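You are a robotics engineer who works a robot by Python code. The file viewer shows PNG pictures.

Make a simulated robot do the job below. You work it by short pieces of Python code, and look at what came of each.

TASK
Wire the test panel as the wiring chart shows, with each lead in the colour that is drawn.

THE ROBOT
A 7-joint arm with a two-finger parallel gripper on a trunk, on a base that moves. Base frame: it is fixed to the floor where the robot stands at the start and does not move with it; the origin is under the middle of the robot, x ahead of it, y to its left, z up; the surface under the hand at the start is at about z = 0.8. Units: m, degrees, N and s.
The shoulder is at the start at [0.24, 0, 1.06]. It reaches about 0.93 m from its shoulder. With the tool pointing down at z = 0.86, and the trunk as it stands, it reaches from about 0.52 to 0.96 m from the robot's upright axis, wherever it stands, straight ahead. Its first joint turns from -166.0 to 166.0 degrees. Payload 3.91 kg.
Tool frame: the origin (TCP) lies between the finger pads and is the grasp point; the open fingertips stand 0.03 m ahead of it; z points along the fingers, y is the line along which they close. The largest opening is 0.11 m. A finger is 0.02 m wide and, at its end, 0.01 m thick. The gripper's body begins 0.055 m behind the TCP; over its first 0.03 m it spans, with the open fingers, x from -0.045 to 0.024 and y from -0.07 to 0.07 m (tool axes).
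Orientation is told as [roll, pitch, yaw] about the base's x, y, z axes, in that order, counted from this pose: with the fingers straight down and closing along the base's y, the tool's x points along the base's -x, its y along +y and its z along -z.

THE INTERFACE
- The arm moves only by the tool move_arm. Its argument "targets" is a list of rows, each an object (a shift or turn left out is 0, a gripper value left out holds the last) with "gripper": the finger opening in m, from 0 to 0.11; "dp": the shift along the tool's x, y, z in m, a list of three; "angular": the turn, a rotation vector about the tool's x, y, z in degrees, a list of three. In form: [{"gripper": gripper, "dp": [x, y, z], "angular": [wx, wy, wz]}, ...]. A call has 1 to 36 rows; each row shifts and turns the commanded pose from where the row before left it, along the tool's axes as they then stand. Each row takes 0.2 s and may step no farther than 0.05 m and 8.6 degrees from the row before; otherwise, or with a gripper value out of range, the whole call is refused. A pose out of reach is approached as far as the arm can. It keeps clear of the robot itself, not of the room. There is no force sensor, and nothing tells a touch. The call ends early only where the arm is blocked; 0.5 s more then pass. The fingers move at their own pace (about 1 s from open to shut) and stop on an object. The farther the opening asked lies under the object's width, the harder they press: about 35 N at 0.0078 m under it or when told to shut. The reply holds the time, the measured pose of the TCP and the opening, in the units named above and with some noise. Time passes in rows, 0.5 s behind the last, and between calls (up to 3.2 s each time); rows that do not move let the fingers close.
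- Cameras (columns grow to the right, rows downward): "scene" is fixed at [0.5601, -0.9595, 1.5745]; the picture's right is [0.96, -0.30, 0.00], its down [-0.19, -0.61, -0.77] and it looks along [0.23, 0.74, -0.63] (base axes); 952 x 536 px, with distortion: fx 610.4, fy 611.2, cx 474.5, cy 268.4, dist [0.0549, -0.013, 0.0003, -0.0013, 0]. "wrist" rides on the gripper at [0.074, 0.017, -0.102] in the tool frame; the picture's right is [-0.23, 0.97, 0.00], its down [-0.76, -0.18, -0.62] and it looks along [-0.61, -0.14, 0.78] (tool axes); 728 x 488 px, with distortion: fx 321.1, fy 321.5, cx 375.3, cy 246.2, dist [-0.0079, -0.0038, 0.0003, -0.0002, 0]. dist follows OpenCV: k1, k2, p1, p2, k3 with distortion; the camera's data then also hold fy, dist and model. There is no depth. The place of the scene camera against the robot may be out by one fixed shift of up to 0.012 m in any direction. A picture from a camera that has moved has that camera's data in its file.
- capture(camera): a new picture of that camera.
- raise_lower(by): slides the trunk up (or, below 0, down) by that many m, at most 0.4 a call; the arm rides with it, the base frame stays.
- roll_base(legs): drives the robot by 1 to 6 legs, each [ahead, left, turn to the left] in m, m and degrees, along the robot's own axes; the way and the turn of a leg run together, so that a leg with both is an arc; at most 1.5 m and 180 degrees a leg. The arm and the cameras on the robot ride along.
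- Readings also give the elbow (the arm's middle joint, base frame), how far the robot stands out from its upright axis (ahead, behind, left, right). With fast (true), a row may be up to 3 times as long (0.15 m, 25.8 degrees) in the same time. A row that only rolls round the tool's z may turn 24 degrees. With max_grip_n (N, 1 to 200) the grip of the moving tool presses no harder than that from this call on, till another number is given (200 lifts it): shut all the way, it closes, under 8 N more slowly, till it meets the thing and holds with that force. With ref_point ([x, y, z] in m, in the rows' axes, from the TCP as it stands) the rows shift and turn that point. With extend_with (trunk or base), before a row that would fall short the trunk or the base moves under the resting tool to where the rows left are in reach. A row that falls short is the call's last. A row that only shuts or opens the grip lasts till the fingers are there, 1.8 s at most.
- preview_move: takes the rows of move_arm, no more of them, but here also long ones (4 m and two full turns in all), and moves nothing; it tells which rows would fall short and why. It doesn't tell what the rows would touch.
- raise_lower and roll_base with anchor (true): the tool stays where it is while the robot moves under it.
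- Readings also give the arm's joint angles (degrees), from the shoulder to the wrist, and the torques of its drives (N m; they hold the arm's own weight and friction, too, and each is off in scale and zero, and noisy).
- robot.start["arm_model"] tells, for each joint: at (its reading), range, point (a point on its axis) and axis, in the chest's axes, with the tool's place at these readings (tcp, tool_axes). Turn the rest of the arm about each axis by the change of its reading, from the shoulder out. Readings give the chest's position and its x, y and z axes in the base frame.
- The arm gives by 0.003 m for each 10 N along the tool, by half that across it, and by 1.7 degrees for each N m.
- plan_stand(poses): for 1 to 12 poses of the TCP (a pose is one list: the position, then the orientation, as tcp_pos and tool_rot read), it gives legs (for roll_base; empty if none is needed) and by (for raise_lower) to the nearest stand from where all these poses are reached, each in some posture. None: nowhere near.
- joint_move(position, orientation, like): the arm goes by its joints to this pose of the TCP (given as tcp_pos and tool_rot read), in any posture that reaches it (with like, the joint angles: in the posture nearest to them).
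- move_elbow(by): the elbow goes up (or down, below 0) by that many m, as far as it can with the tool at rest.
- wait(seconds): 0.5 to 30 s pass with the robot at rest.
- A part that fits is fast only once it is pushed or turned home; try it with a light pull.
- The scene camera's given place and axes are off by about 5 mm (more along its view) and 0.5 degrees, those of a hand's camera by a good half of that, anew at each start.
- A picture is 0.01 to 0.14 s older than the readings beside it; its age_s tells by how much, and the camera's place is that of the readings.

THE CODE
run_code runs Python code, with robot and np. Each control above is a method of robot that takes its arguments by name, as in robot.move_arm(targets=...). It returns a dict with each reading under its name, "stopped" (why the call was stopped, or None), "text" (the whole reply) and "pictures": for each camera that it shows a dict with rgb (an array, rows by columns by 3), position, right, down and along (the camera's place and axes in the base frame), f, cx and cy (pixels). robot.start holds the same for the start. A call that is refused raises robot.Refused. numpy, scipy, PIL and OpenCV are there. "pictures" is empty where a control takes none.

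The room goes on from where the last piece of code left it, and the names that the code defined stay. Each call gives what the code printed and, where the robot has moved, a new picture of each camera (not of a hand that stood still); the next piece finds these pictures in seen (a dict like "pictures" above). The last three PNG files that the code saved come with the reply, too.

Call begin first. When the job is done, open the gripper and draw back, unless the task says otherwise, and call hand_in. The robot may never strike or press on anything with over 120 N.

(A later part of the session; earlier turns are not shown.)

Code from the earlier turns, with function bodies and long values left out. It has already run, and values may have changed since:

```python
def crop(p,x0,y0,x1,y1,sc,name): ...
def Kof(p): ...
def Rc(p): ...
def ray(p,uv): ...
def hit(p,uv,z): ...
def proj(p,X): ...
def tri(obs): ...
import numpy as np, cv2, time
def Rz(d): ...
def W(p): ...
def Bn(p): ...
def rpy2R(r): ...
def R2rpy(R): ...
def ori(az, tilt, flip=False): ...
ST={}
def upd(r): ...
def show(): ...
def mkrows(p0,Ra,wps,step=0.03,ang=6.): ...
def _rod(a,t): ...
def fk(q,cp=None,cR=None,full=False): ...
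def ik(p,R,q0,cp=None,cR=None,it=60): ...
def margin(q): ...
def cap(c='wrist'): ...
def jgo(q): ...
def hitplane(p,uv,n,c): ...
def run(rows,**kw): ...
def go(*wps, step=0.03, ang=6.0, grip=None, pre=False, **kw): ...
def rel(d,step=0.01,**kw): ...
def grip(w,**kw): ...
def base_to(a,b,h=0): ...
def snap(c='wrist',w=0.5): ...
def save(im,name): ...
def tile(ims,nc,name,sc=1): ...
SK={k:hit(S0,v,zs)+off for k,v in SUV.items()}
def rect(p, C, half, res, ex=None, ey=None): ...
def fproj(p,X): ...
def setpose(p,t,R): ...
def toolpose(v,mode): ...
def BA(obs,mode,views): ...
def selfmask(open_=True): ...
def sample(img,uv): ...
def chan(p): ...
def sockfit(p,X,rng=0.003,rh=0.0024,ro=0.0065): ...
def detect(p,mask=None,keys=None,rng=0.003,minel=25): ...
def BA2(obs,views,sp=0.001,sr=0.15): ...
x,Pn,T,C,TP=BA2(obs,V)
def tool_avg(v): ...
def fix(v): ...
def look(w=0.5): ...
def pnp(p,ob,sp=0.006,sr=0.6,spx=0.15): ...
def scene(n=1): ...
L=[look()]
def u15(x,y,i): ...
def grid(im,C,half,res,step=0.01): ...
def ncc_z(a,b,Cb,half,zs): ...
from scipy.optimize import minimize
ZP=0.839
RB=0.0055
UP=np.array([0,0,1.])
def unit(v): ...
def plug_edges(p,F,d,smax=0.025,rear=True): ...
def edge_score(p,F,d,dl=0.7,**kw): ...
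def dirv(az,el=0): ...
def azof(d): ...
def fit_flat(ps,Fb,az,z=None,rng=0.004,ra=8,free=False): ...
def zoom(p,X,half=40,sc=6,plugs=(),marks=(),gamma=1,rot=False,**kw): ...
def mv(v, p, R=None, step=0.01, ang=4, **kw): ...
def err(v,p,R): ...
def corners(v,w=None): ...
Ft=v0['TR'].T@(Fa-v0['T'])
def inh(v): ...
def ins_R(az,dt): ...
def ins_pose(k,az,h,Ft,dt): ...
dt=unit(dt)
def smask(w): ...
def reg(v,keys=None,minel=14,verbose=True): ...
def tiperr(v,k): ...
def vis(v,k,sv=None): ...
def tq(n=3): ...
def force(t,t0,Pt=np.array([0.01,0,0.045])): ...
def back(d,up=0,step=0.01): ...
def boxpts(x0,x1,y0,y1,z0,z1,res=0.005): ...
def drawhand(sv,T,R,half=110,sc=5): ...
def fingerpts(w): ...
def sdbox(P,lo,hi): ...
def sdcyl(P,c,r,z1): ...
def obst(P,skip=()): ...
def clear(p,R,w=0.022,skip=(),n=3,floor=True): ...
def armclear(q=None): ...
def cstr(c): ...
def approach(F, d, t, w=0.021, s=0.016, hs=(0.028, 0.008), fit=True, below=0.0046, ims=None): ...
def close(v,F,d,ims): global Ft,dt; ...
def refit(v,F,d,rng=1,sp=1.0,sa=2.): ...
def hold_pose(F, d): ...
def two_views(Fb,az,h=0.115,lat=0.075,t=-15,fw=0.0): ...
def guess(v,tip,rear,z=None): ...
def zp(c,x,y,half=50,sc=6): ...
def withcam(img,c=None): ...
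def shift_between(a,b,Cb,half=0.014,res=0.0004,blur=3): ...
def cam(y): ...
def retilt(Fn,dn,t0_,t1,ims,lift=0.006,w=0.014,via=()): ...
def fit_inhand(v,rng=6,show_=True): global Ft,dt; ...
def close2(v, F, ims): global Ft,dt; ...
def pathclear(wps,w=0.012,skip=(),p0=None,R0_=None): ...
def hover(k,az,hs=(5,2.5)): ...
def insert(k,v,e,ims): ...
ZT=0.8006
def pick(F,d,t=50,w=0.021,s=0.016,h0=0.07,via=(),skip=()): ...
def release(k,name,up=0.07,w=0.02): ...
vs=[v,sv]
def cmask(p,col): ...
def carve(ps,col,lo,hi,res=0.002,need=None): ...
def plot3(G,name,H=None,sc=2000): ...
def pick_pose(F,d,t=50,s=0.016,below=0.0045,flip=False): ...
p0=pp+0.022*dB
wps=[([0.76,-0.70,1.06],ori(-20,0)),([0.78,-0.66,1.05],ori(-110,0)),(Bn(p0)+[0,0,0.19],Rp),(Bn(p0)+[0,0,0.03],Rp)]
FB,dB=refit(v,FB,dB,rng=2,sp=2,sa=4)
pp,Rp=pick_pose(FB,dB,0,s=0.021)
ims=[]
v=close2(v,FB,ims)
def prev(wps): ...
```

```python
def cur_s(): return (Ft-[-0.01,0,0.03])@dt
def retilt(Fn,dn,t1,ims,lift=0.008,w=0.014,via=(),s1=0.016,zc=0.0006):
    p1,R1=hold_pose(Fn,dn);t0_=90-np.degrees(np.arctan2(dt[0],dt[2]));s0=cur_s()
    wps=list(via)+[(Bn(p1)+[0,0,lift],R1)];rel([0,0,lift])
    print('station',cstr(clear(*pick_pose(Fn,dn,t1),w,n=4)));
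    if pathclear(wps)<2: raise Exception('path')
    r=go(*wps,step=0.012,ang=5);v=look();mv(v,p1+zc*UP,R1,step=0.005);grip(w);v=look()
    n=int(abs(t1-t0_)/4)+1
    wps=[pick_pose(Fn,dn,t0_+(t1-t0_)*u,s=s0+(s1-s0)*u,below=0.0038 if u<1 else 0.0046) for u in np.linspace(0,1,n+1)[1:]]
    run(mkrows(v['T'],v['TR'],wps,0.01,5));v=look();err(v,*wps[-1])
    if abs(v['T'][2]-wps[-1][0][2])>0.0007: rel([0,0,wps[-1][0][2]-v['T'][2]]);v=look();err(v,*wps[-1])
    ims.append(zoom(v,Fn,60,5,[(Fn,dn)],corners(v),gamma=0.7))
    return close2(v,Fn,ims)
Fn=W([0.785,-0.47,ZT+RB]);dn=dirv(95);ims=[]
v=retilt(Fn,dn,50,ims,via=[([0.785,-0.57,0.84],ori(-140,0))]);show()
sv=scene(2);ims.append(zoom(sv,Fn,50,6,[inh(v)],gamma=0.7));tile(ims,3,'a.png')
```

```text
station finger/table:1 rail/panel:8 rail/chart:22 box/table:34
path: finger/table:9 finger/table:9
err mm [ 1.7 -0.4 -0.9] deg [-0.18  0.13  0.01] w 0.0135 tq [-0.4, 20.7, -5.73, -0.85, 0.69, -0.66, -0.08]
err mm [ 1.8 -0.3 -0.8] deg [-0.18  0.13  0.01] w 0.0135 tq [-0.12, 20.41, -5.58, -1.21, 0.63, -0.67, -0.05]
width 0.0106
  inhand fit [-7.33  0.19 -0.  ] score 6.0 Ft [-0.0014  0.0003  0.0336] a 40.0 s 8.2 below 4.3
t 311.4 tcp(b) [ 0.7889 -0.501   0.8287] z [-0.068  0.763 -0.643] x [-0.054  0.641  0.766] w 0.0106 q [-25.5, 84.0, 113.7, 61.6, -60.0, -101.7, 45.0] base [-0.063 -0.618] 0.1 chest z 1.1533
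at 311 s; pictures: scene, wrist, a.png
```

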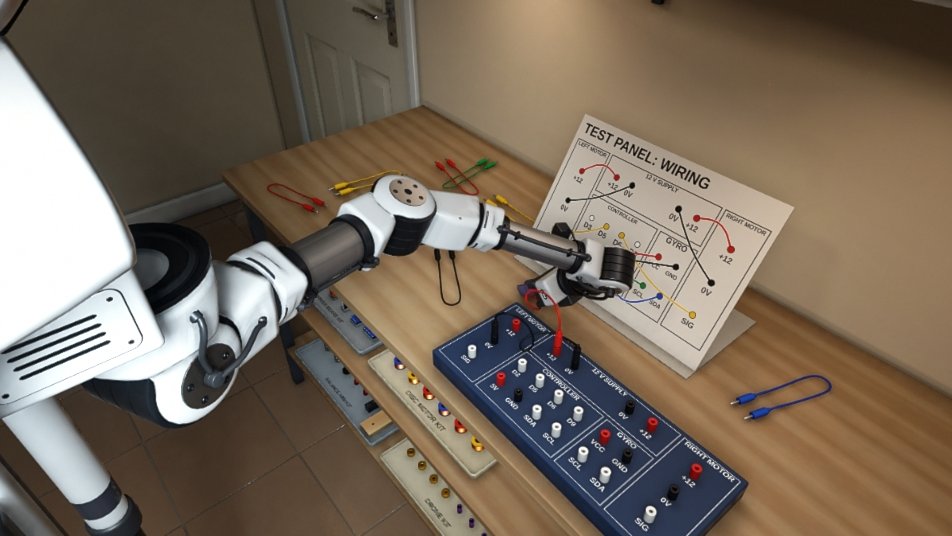

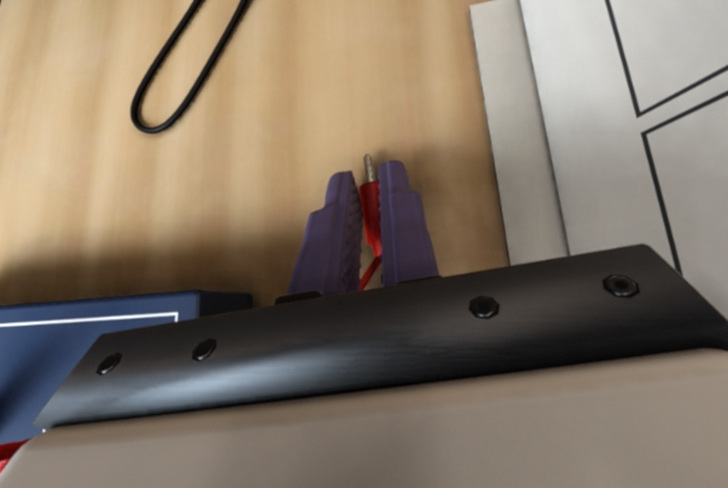

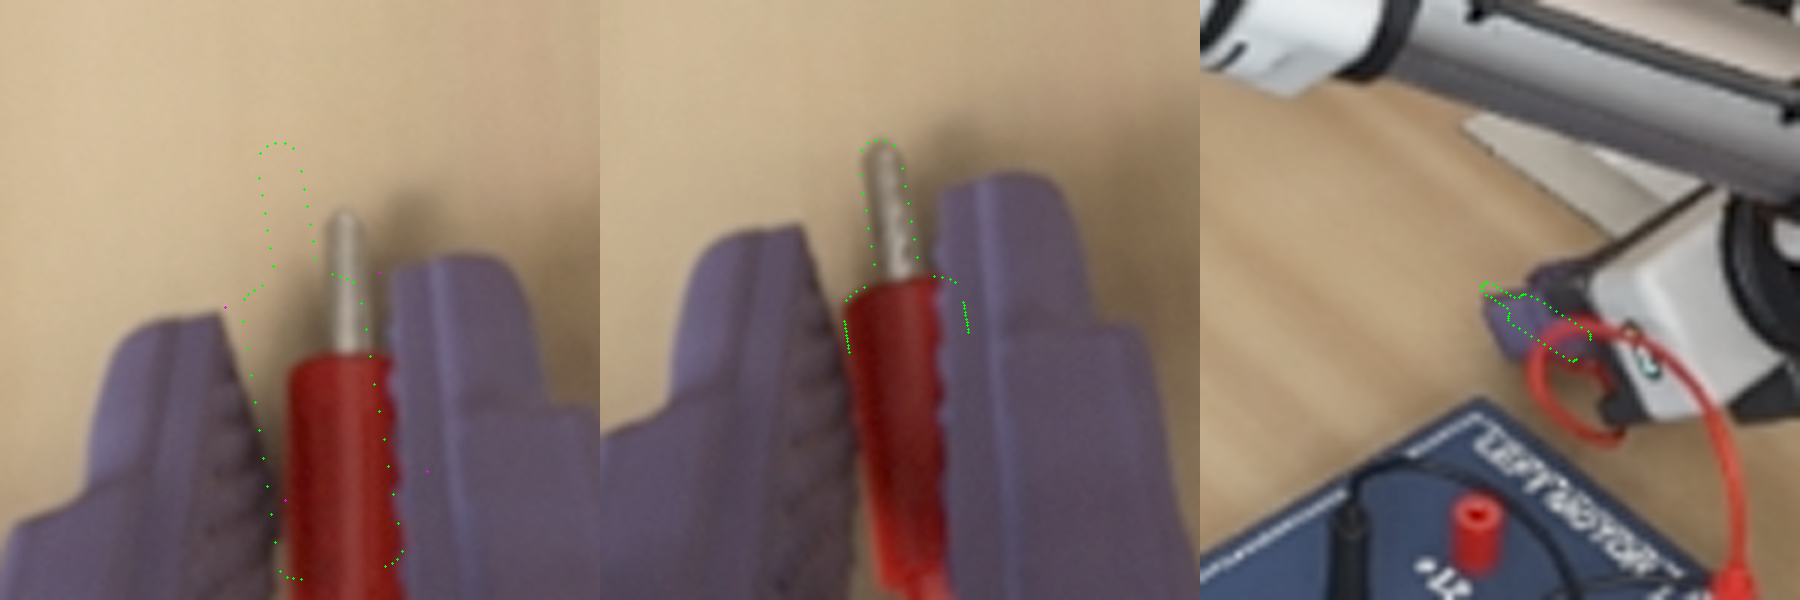

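```python
def reshift(v,s1,ims,w=0.014):
    F,d=inh(v);ds=s1-cur_s();grip(w);rel(Bn(-d*ds),step=0.004);v=look();ims.append(zoom(v,F,60,5,[(F,d)],gamma=0.7));F[2]=v_floor+RB
    return close2(v,F,ims)
v_floor=ZT
ims=[];v=reshift(v,0.0165,ims)
rel([0,0,0.03]);v=look();ims.append(fit_inhand(v,2));tile(ims,3,'a.png')
for az in (-60,-75,-90,-110,-130): print(az,cstr(clear(*ins_pose('L12',az,-0.016,Ft,dt),0.02,skip=['L12'])))
```

```text
width 0.0102
  inhand fit [ 0.86 -0.24  0.14] score 2.1 Ft [0.0056 0.0003 0.0409] a 39.9 s 18.4 below 5.0
  inhand fit [ 0.44 -0.34  0.5 ] score 3.5 Ft [0.0059 0.0003 0.0412] a 39.9 s 18.8 below 5.0
-60 finger/L0:10 finger/panel:24 rail/L0:52
-75 finger/L0:16 finger/panel:24 rail/L0:60
-90 finger/L0:19 finger/panel:24 finger/table:62
-110 finger/L0:21 finger/panel:24 finger/table:62
-130 finger/panel:24 finger/L0:24 finger/S12L:60
at 317 s; pictures: scene, wrist, a.png
```

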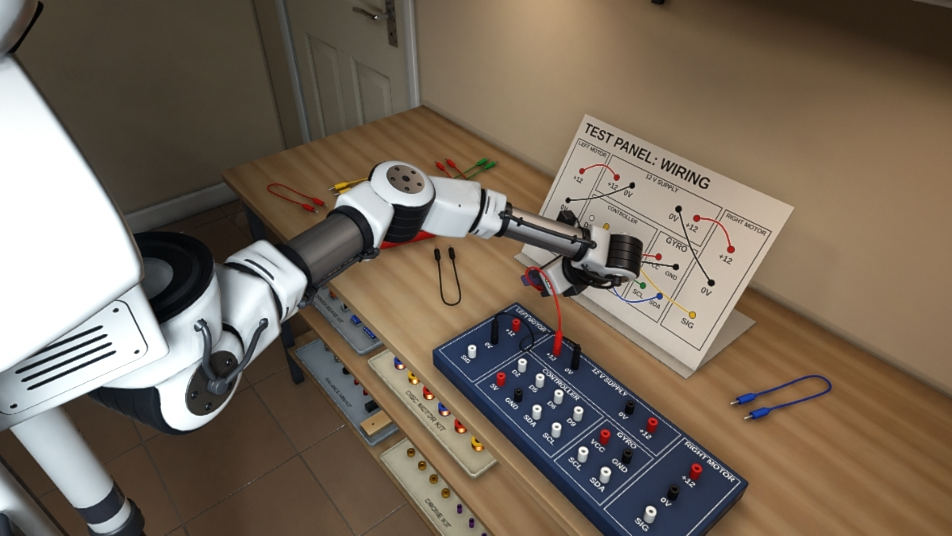

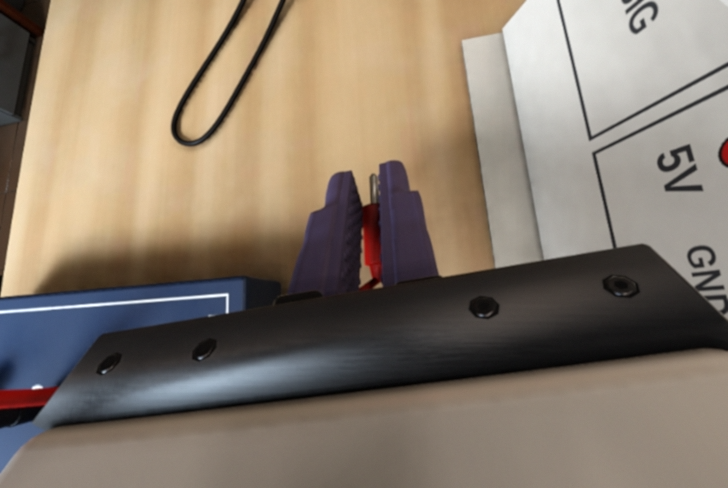

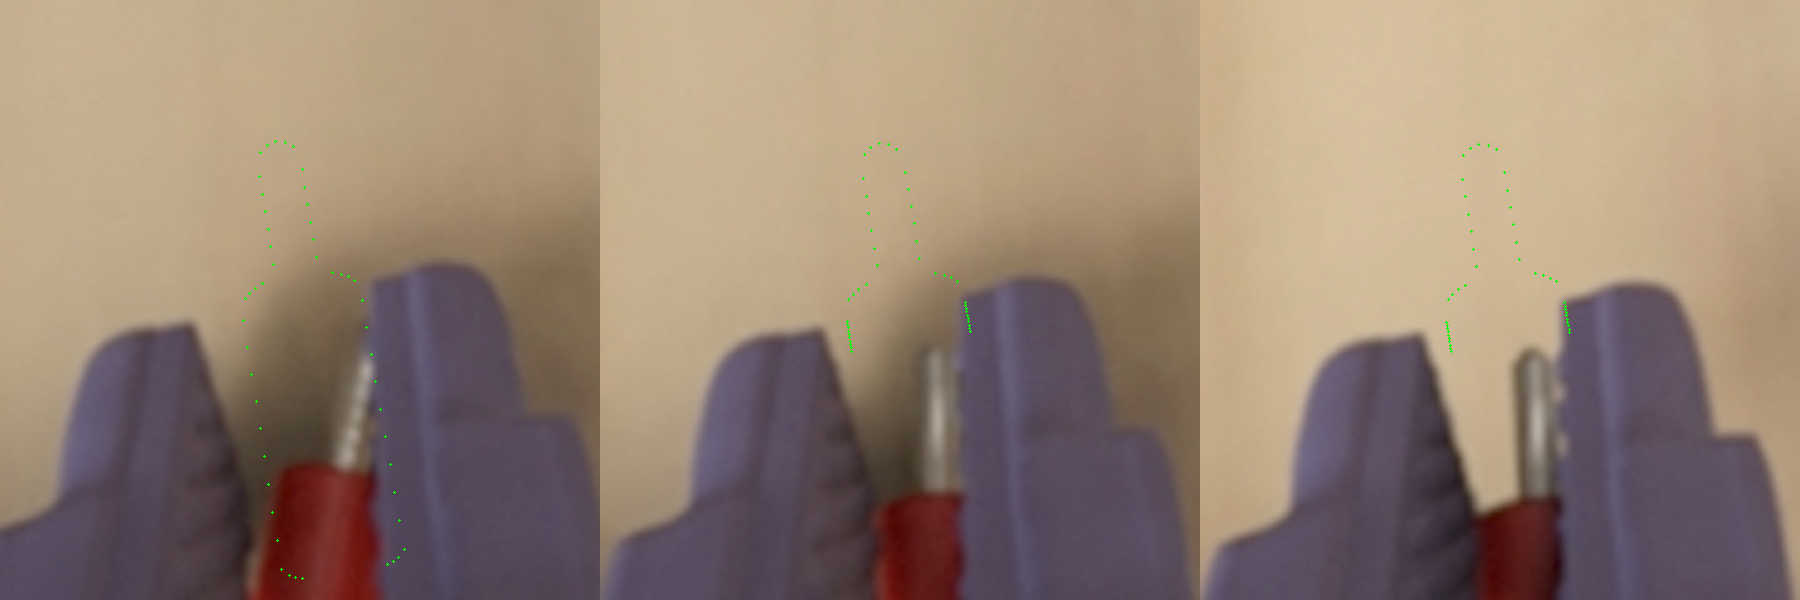

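```python
Ft=Ft-dt*0.021;ims=[fit_inhand(look(),3)]
Fn=W([0.79,-0.535,ZT+RB]);dn=dirv(92);p1,R1=hold_pose(Fn,dn);print(cstr(clear(p1,R1,0.016,n=4)))
go((Bn(p1)+[0,0,0.012],R1),step=0.01);v=look();mv(v,p1+0.0006*UP,R1,step=0.005);v=look();sv=scene()
grip(0.016);v=look(1.0);ims.append(zoom(v,Fn,60,5,[(Fn,dn)],gamma=0.7));ims.append(zoom(sv,Fn,50,6,gamma=0.7));tile(ims,3,'a.png')
```

```text
inhand fit [-0.02  0.69  1.43] score 5.7 Ft [-0.0076  0.0003  0.0251] a 39.9 s -2.2 below 5.0
finger/table:0 rail/panel:7 rail/chart:22 rail/S12L:29
at 323 s; pictures: scene, wrist, a.png
```

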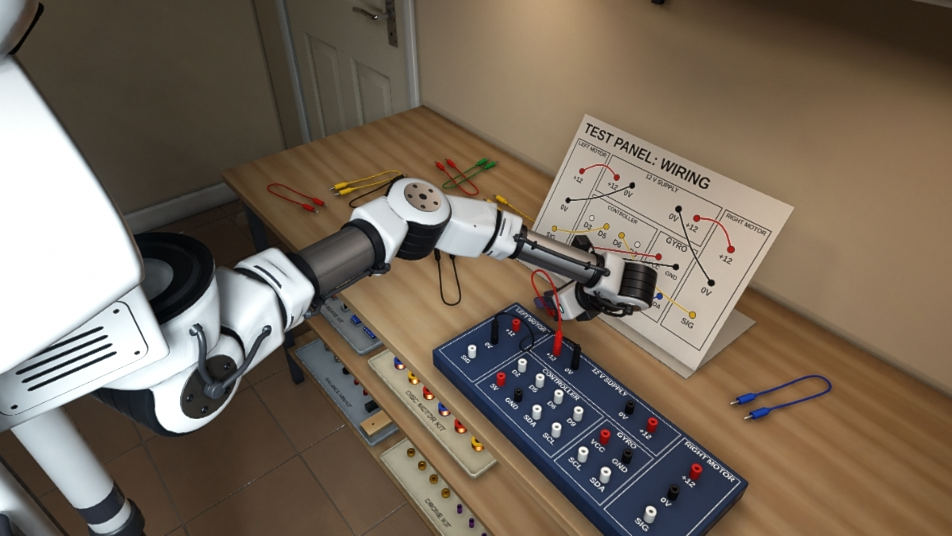

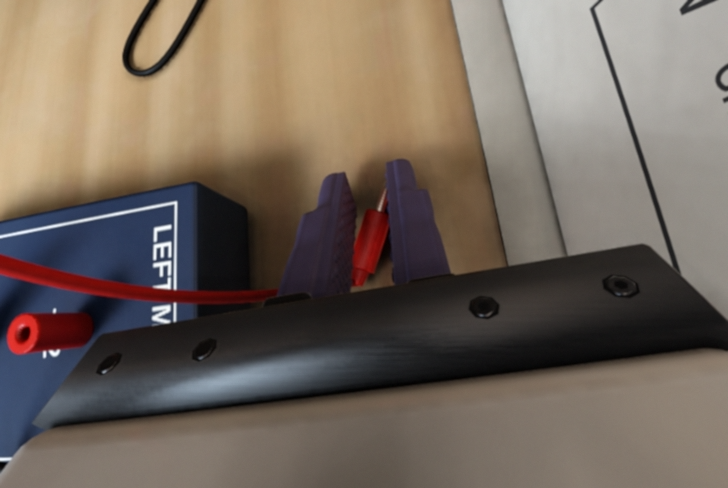

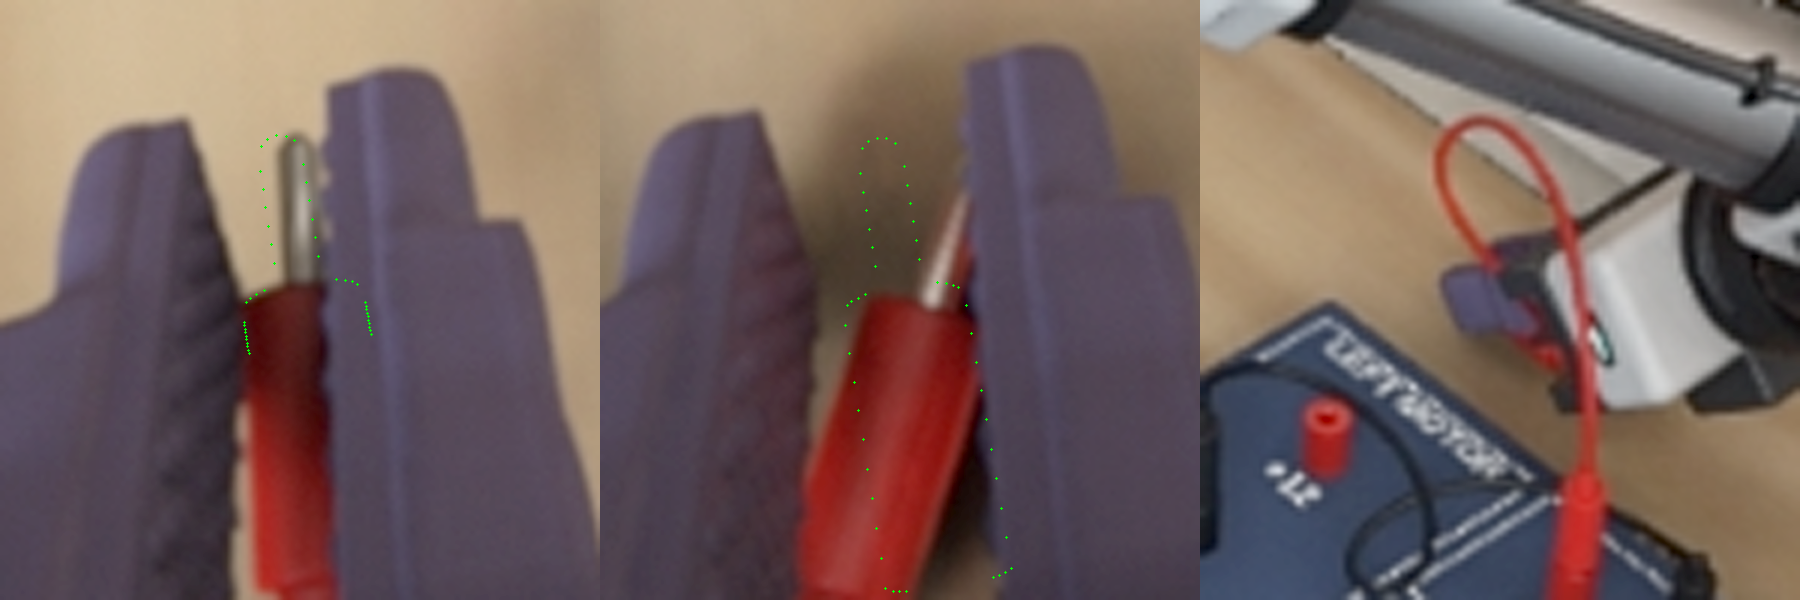

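```python
grip(0.034);v=look(1.0);ims=[zoom(v,Fn,75,4,[(Fn,dn)],gamma=0.7)]
rel([-0.003,-0.016,0],step=0.004);v=look(1.0);ims.append(zoom(v,Fn,75,4,[(Fn,dn)],corners(v),gamma=0.7))
Cc=W([0.79,-0.545,ZT+RB]);ims.append(grid(rect(v,Cc,0.045,0.00015),Cc,0.045,0.00015)[:600,:600]);tile(ims,3,'a.png');print(Bn(np.array(corners(v))))
```

```text
[[ 0.8043 -0.5333  0.8165]
 [ 0.7698 -0.5344  0.8164]
 [ 0.8047 -0.5462  0.8012]
 [ 0.7702 -0.5473  0.8011]]
at 327 s; pictures: scene, wrist, a.png
```

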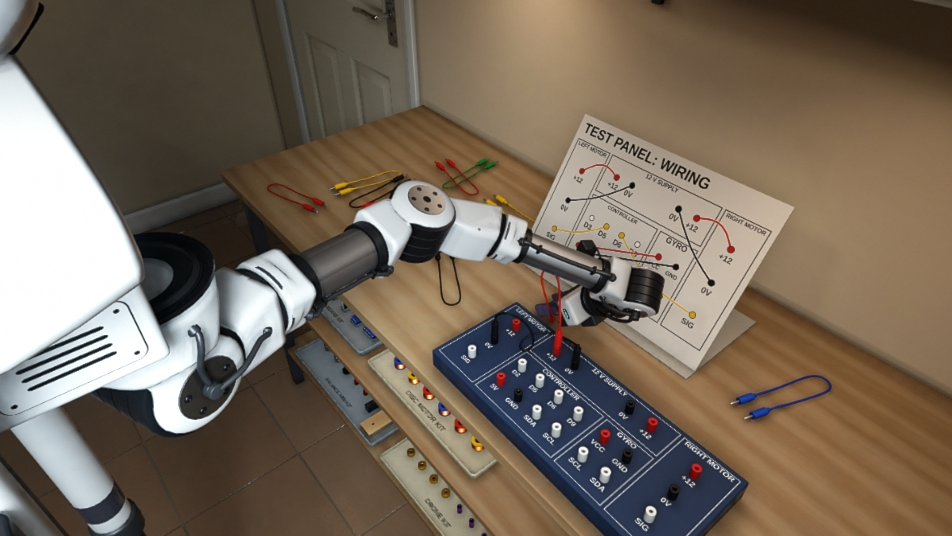

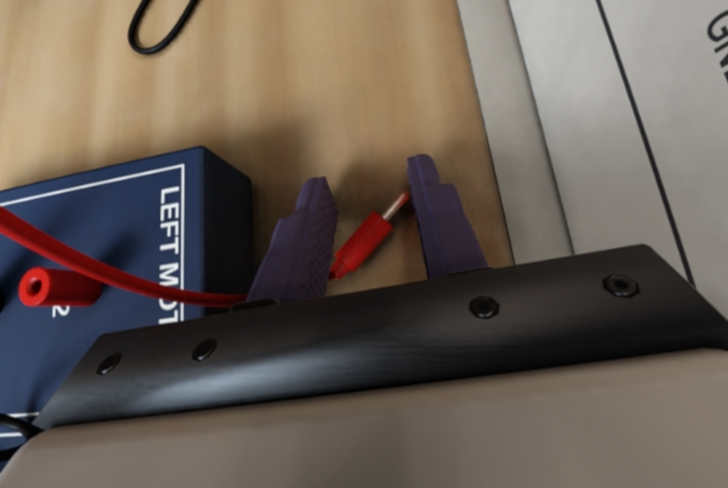

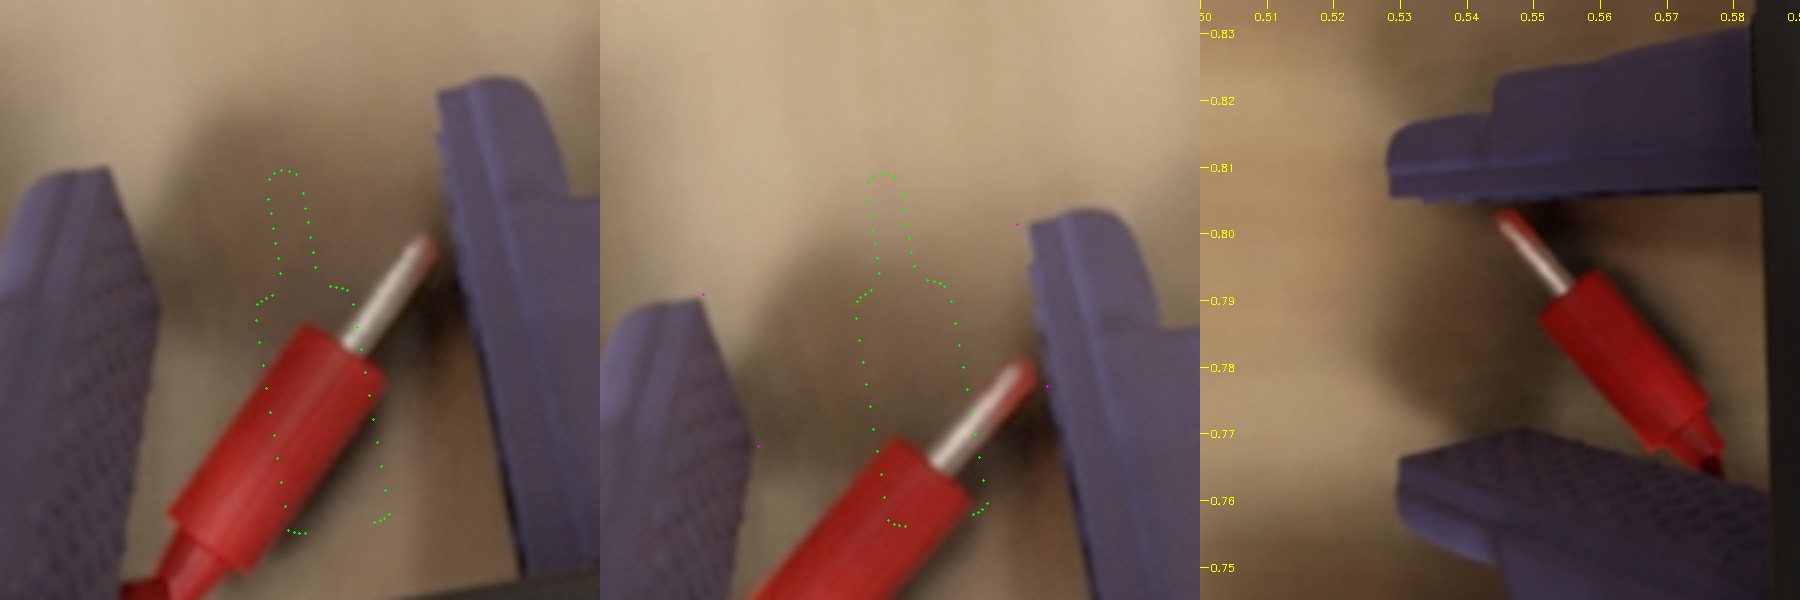

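```python
go(([0.79,-0.535,0.86],None),([0.79,-0.50,0.93],ori(-90,-20)),([0.78,-0.48,1.02],ori(-90,0)),step=0.015,ang=5)
grip(0.11);vs=[look(),scene()]
go(([0.70,-0.56,1.04],ori(0,0)),ang=8);vs.append(look())
go(([0.72,-0.66,1.04],ori(40,0)),ang=8);vs.append(look())
G=carve(vs,'red',(0.66,-0.72,0.8),(0.88,-0.46,1.02));print(len(G));plot3(G,'a.png')
tile([zoom(u,W([0.76,-0.59,0.85]),110,2) for u in vs],4,'b.png')
```

```text
4302
at 337 s; pictures: scene, wrist, a.png, b.png
```

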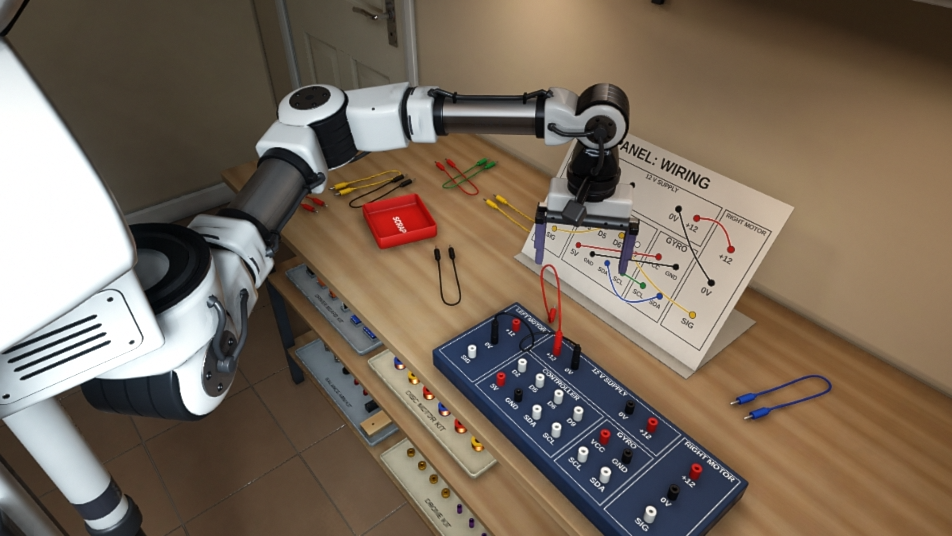

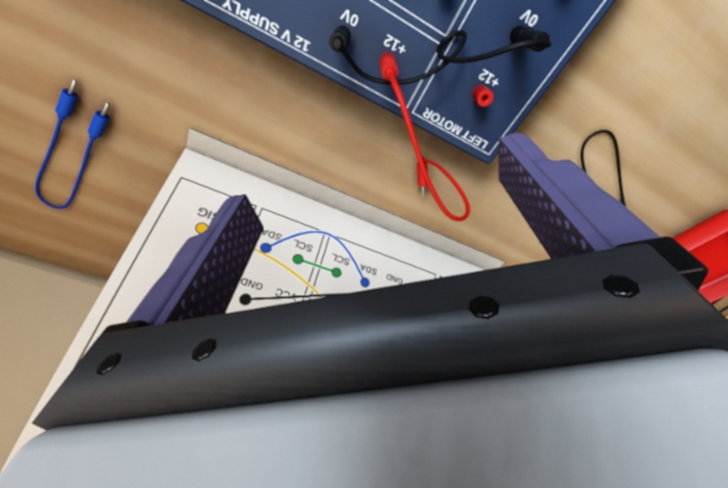

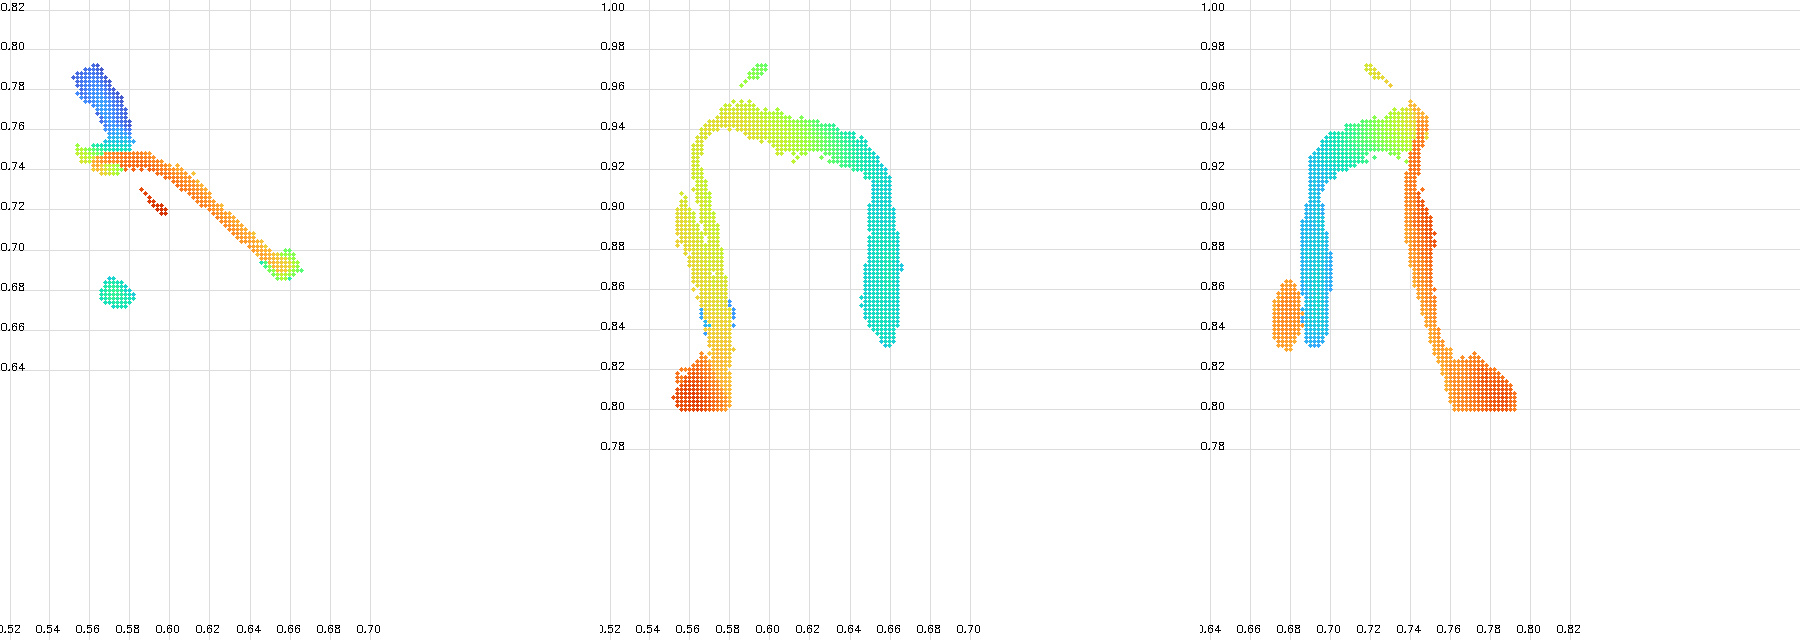

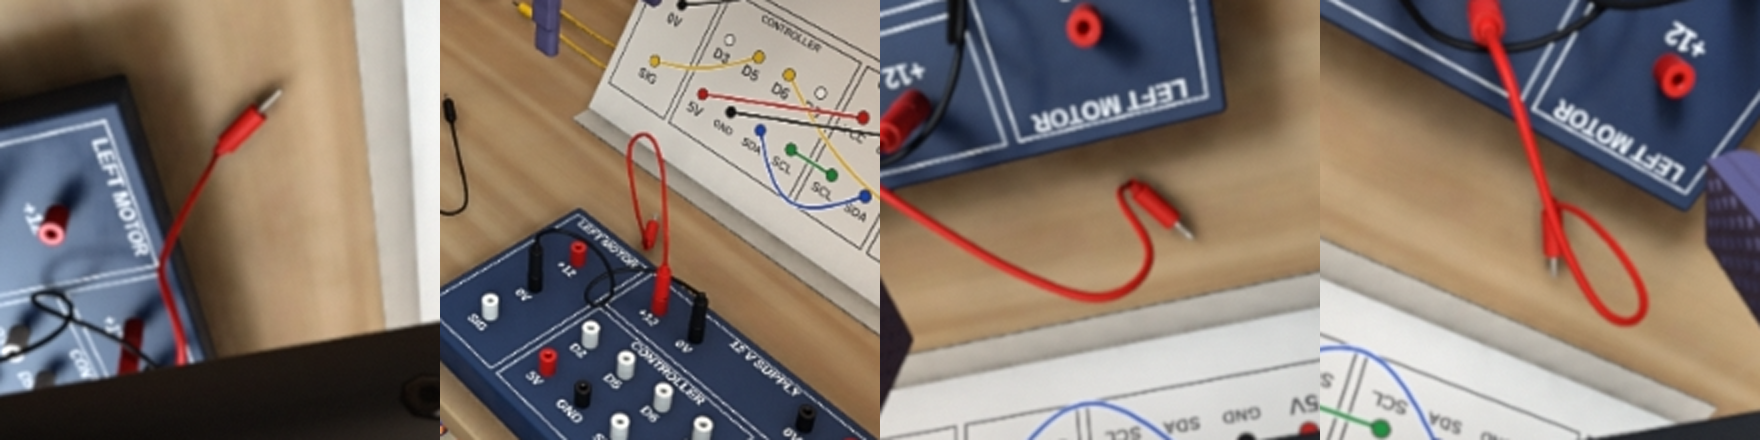

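```python
FB,dB=fit_flat([vs[0],vs[2],vs[3]],(0.788,-0.559),35,ra=12)
Cc=W([0.715,-0.545,ZP])
tile([grid(rect(u,Cc,0.03,0.0001),Cc,0.03,0.0001,0.005) for u in (vs[0],vs[2],C[5])],3,'a.png')
Cc=W([0.55,-0.54,ZP])
tile([grid(rect(u,Cc,0.03,0.0001),Cc,0.03,0.0001,0.005) for u in (L[0],C[0],C[10])],3,'b.png')
```

```text
plug front [ 0.7882 -0.5581  0.8061] az 33.9 el 0.0 score 8.7
at 337 s; pictures: a.png, b.png
```

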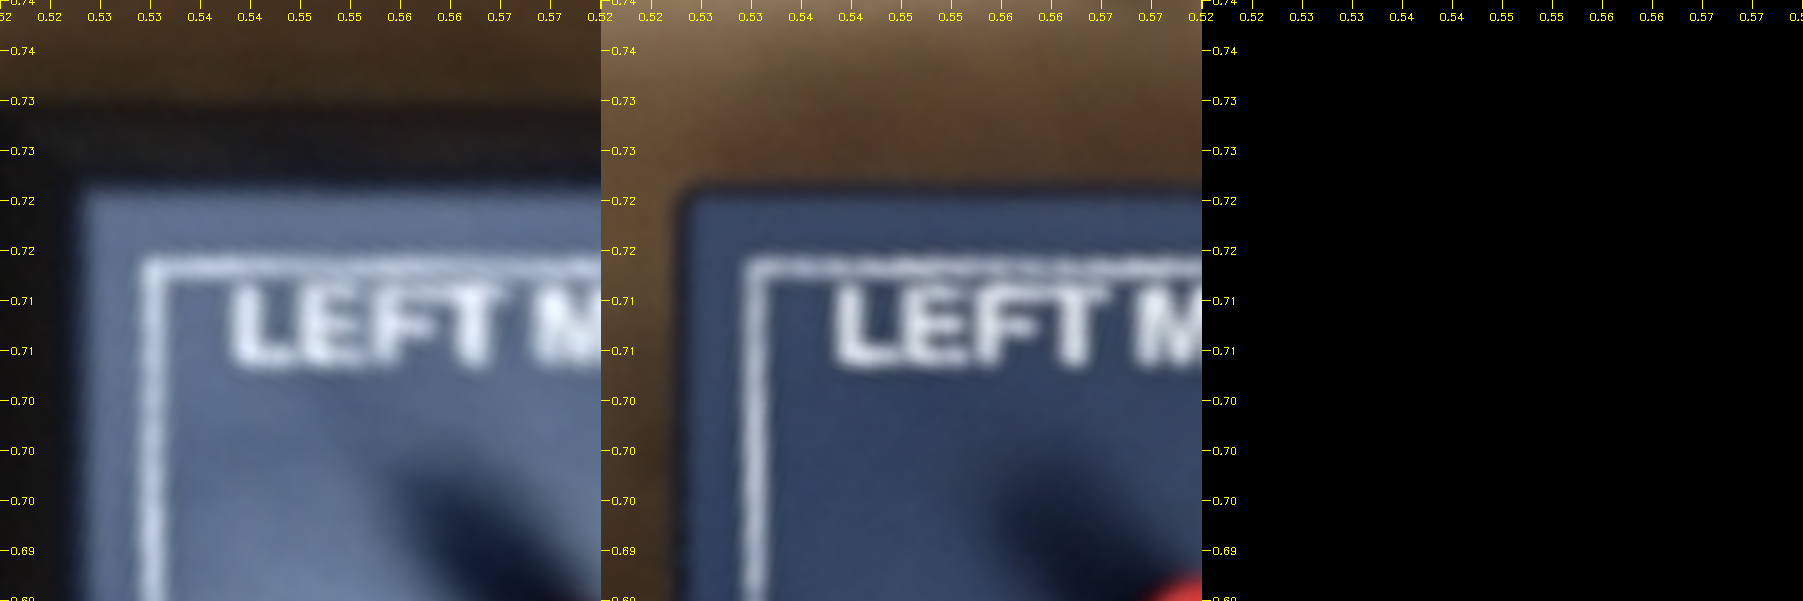

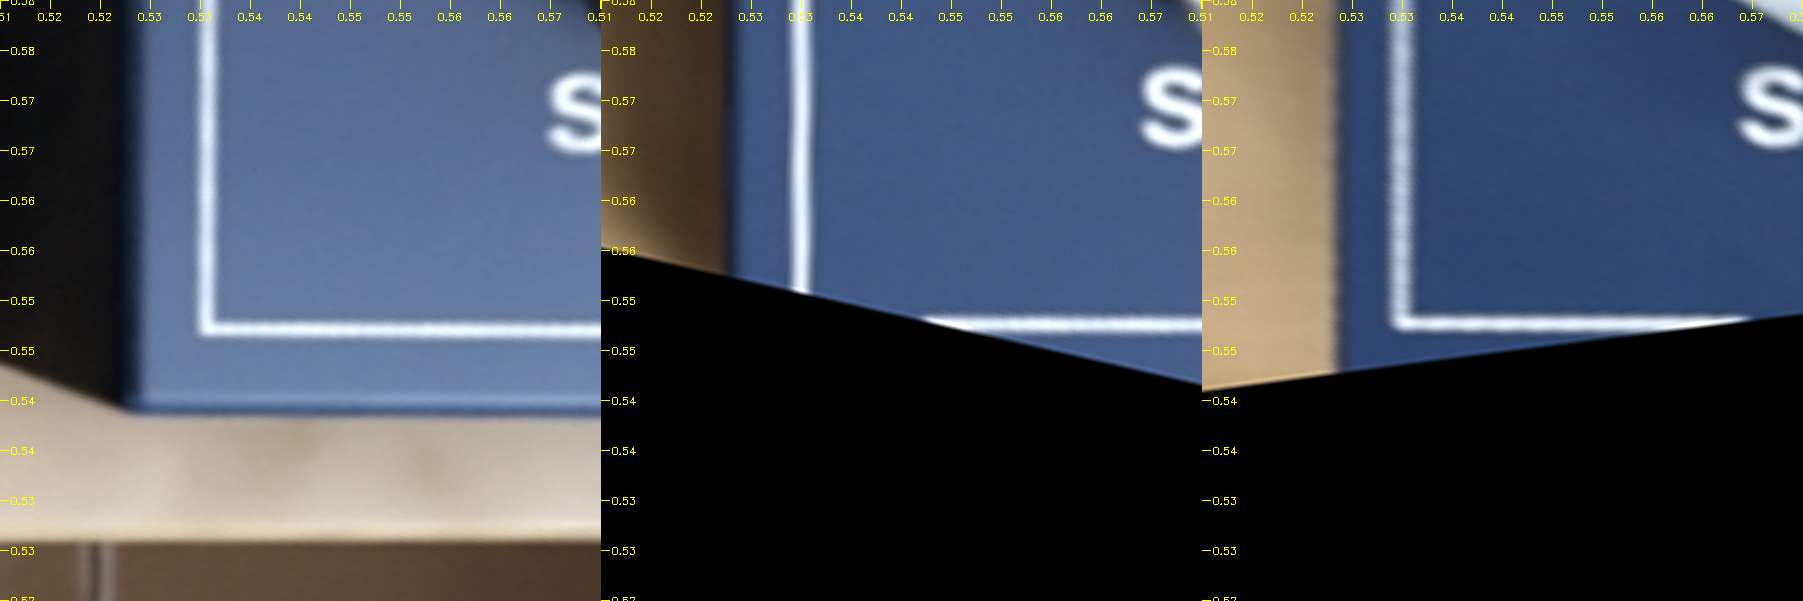

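```python
import inspect
_ob=obst
def obst(P,skip=()):
    D=_ob(P,skip);D['panel']=sdbox(P,(0.5383,-0.982,0.7),(0.7267,-0.5228,ZP));return D
def pick_upright(FB,dB,s=0.017,w=0.03,via=(),t=0,fwd=0.022,h0=0.19):
    pp,Rp=pick_pose(FB,dB,t,s=s);p0=pp+fwd*dB;print('at grasp',cstr(clear(pp,Rp,w,n=4)),'|',cstr(clear(p0,Rp,w,n=4)))
    wps=list(via)+[(Bn(p0)+[0,0,h0],Rp),(Bn(p0)+[0,0,0.03],Rp)]
    if pathclear(wps,w)<4: raise Exception('path')
    r=go(*wps,grip=w,ang=8,step=0.02);show()
    if r['stopped']: raise Exception('stopped')
    v=look();FB,dB=refit(v,FB,dB,rng=2,sp=2,sa=4);ims=[zoom(v,FB,60,5,[(FB,dB)],gamma=0.7)];pp,Rp=pick_pose(FB,dB,t,s=s)
    mv(v,pp+fwd*dB+0.002*UP,Rp,step=0.008);v=look()
    mv(v,pp+0.0003*UP,Rp,step=0.005);v=look();err(v,pp,Rp)
    if abs(v['T'][2]-pp[2])>0.0008: rel([0,0,pp[2]-v['T'][2]]);v=look();err(v,pp,Rp)
    FB,dB=refit(v,FB,dB,rng=2,sp=2,sa=4);ims.append(zoom(v,FB,60,5,[(FB,dB)],gamma=0.7))
    return v,FB,dB,ims
v,FB,dB,ims=pick_upright(FB,dB,s=0.017,via=[([0.78,-0.58,1.05],ori(-60,0))])
v=close2(v,FB,ims);tile(ims,3,'a.png')
```

```text
at grasp finger/table:1 finger/panel:28 cam/chart:38 finger/chart:47 | finger/table:1 cam/chart:22 finger/chart:32 rail/chart:44
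path: wrist/shelf:85 wrist/shelf:88 finger/table:31
t 344.3 tcp(b) [ 0.8015 -0.5514  0.8617] z [ 0.003 -0.008 -1.   ] x [ 0.83   0.558 -0.002] w 0.03 q [-41.4, 81.2, 91.5, 69.8, -82.5, -85.2, 117.4] base [-0.063 -0.618] 0.1 chest z 1.1546
  refit [ 0.9  0.4 -0.1] score 10.4
err mm [ 0.1 -0.6 -1. ] deg [ 0.33 -0.02 -0.32] w 0.03 tq [-0.21, 18.9, -7.55, 1.38, 0.08, 0.0, -0.06]
err mm [-0.3  0.3 -0.3] deg [ 0.31 -0.05 -0.28] w 0.03 tq [-0.11, 18.34, -7.77, 1.28, 0.07, 0.01, -0.05]
  refit [ 0.1 -0.  -0.3] score 8.5
width 0.0105
  inhand fit [-0.41 -0.09  0.64] score 7.1 Ft [0.007  0.0003 0.0265] a 89.7 s 17.0 below 3.6
at 351 s; pictures: scene, wrist, a.png
```

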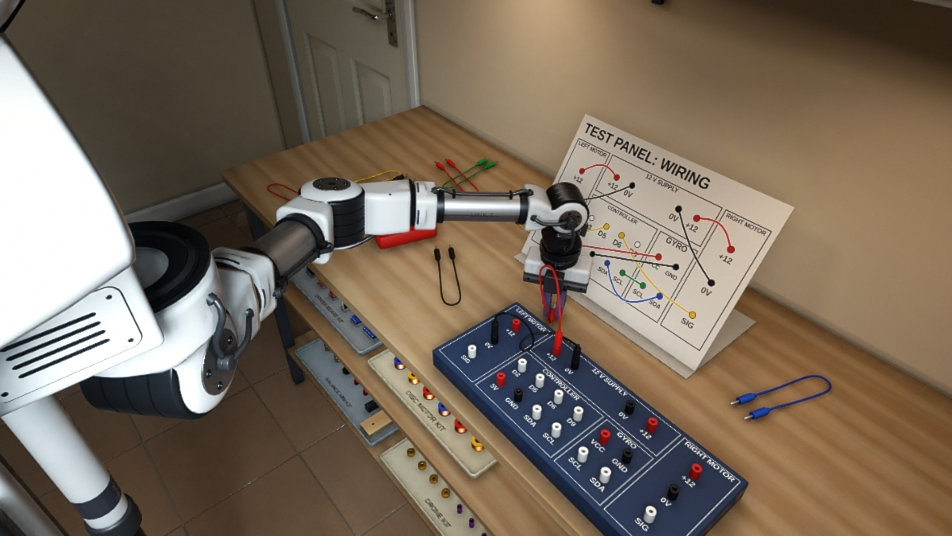

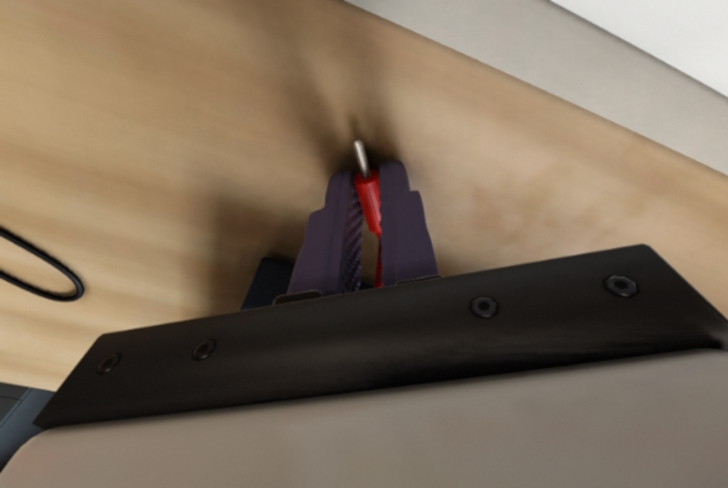

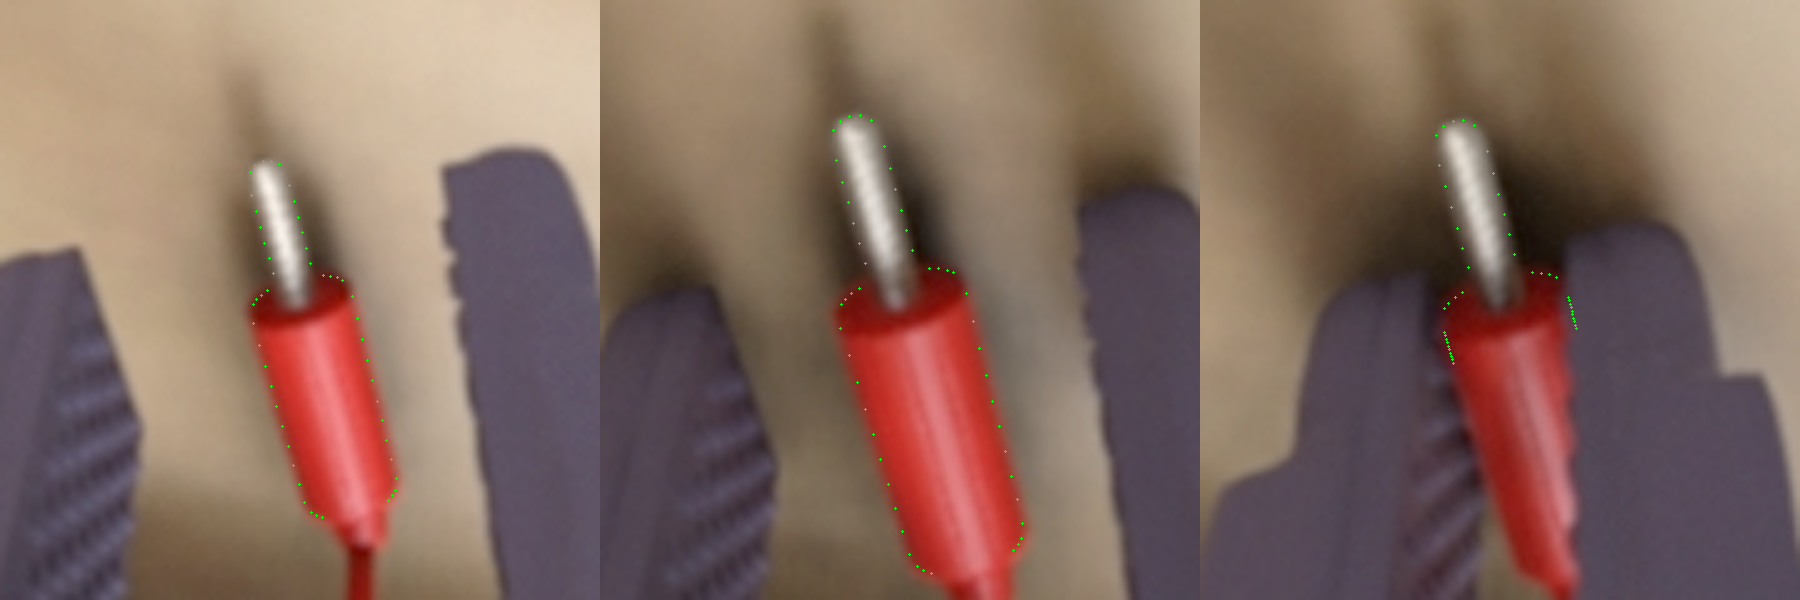

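```python
def fit3(vs_,v,a0=None,arng=25,prng=4,sp=4.,verbose=True):
    # in-hand pose in the plane between the pads: front x,z and angle
    global Ft,dt
    a0=np.degrees(np.arctan2(dt[0],dt[2])) if a0 is None else a0
    def un(x):
        a=np.radians(x[2]);return np.array([Ft[0]+x[0]*1e-3,0.0001+x[3]*1e-3,Ft[2]+x[1]*1e-3]),np.array([np.sin(a),0,np.cos(a)])
    def f(x,dl=0.7):
        F,d=un(x);Fw,dw=v['T']+v['TR']@F,v['TR']@d
        return -sum(edge_score(u,Fw,dw,dl=dl,smax=0.006,rear=(u is v)) for u in vs_)+0.3*((x[0]**2+x[1]**2)/sp**2+(x[3]/0.4)**2)
    g=np.arange(-prng,prng+.1,1.);c=sorted([(f((a,b,t,0),1.2),(a,b,t,0)) for a in g for b in g for t in np.arange(a0-arng,a0+5.1,5)]);best=None
    for _,x0 in c[:4]:
        s=minimize(f,x0,method='Nelder-Mead',options=dict(initial_simplex=np.r_[[x0],x0+np.diag([.7,.7,3,.2])],xatol=.03,fatol=2e-3))
        if best is None or s.fun<best.fun: best=s
    Ft,dt=un(best.x)
    if verbose: print('  fit3 Ft',Ft,'a %.1f score %.1f'%(best.x[2],-best.fun))
    return zoom(v,inh(v)[0],60,5,[inh(v)],gamma=0.7,smax=0.006)
Fn=W([0.739+Ft[0],-0.575,ZP+RB+0.003]);dn=dirv(0);p1,R1=hold_pose(Fn,dn);print(cstr(clear(p1-0.018*UP,R1,0.011,n=4)))
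rel([0,0,0.03]);go((Bn(p1)+[0.02,0,0.012],R1),(Bn(p1)+[0,0,0.005],R1),step=0.01,ang=5);v=look();mv(v,p1,R1);v=look();err(v,p1,R1)
grip(0.0,max_grip_n=4);t0=tq(2);print(ST['r']['width']);ims=[]
for dz in (0.006,0.004,0.004):
    v=look();tgt=p1.copy();tgt[2]=v['T'][2]-dz;mv(v,tgt,R1,step=0.002);v=look();err(v,p1,R1);print('F',force(tq(1),t0,np.array([-0.012,0,0.03])).round(1));ims.append(zoom(v,inh(v)[0],60,5,[inh(v)],gamma=0.7))
tile(ims,3,'a.png')
```

```text
finger/panel:2 finger/table:25 rail/S12L:31 finger/L12:42
err mm [-0.5 -0.2  0.5] deg [-0.03  0.08 -0.23] w 0.0105 tq [-0.15, 17.17, -8.42, 1.16, 0.04, 0.04, -0.1]
0.0115
err mm [ 0.8 -0.5 -5.7] deg [-0.   -0.05 -0.12] w 0.0118 tq [-0.13, 15.62, -7.05, 1.34, -0.03, -0.1, -0.11]
F [ 1.5 -0.   2.9]
err mm [ 0.1 -0.1 -8.3] deg [ 0.    0.02 -0.1 ] w 0.0118 tq [-0.08, 15.03, -6.82, 1.53, -0.26, -0.12, -0.07]
F [1.5 0.8 3.3]
err mm [ -0.7   0.6 -12.9] deg [-0.1   0.    0.34] w 0.0118 tq [-0.8, 15.9, -6.79, 0.84, 0.24, -0.28, -0.08]
F [ 0.6 -1.2  3.3]
at 365 s; pictures: scene, wrist, a.png
```

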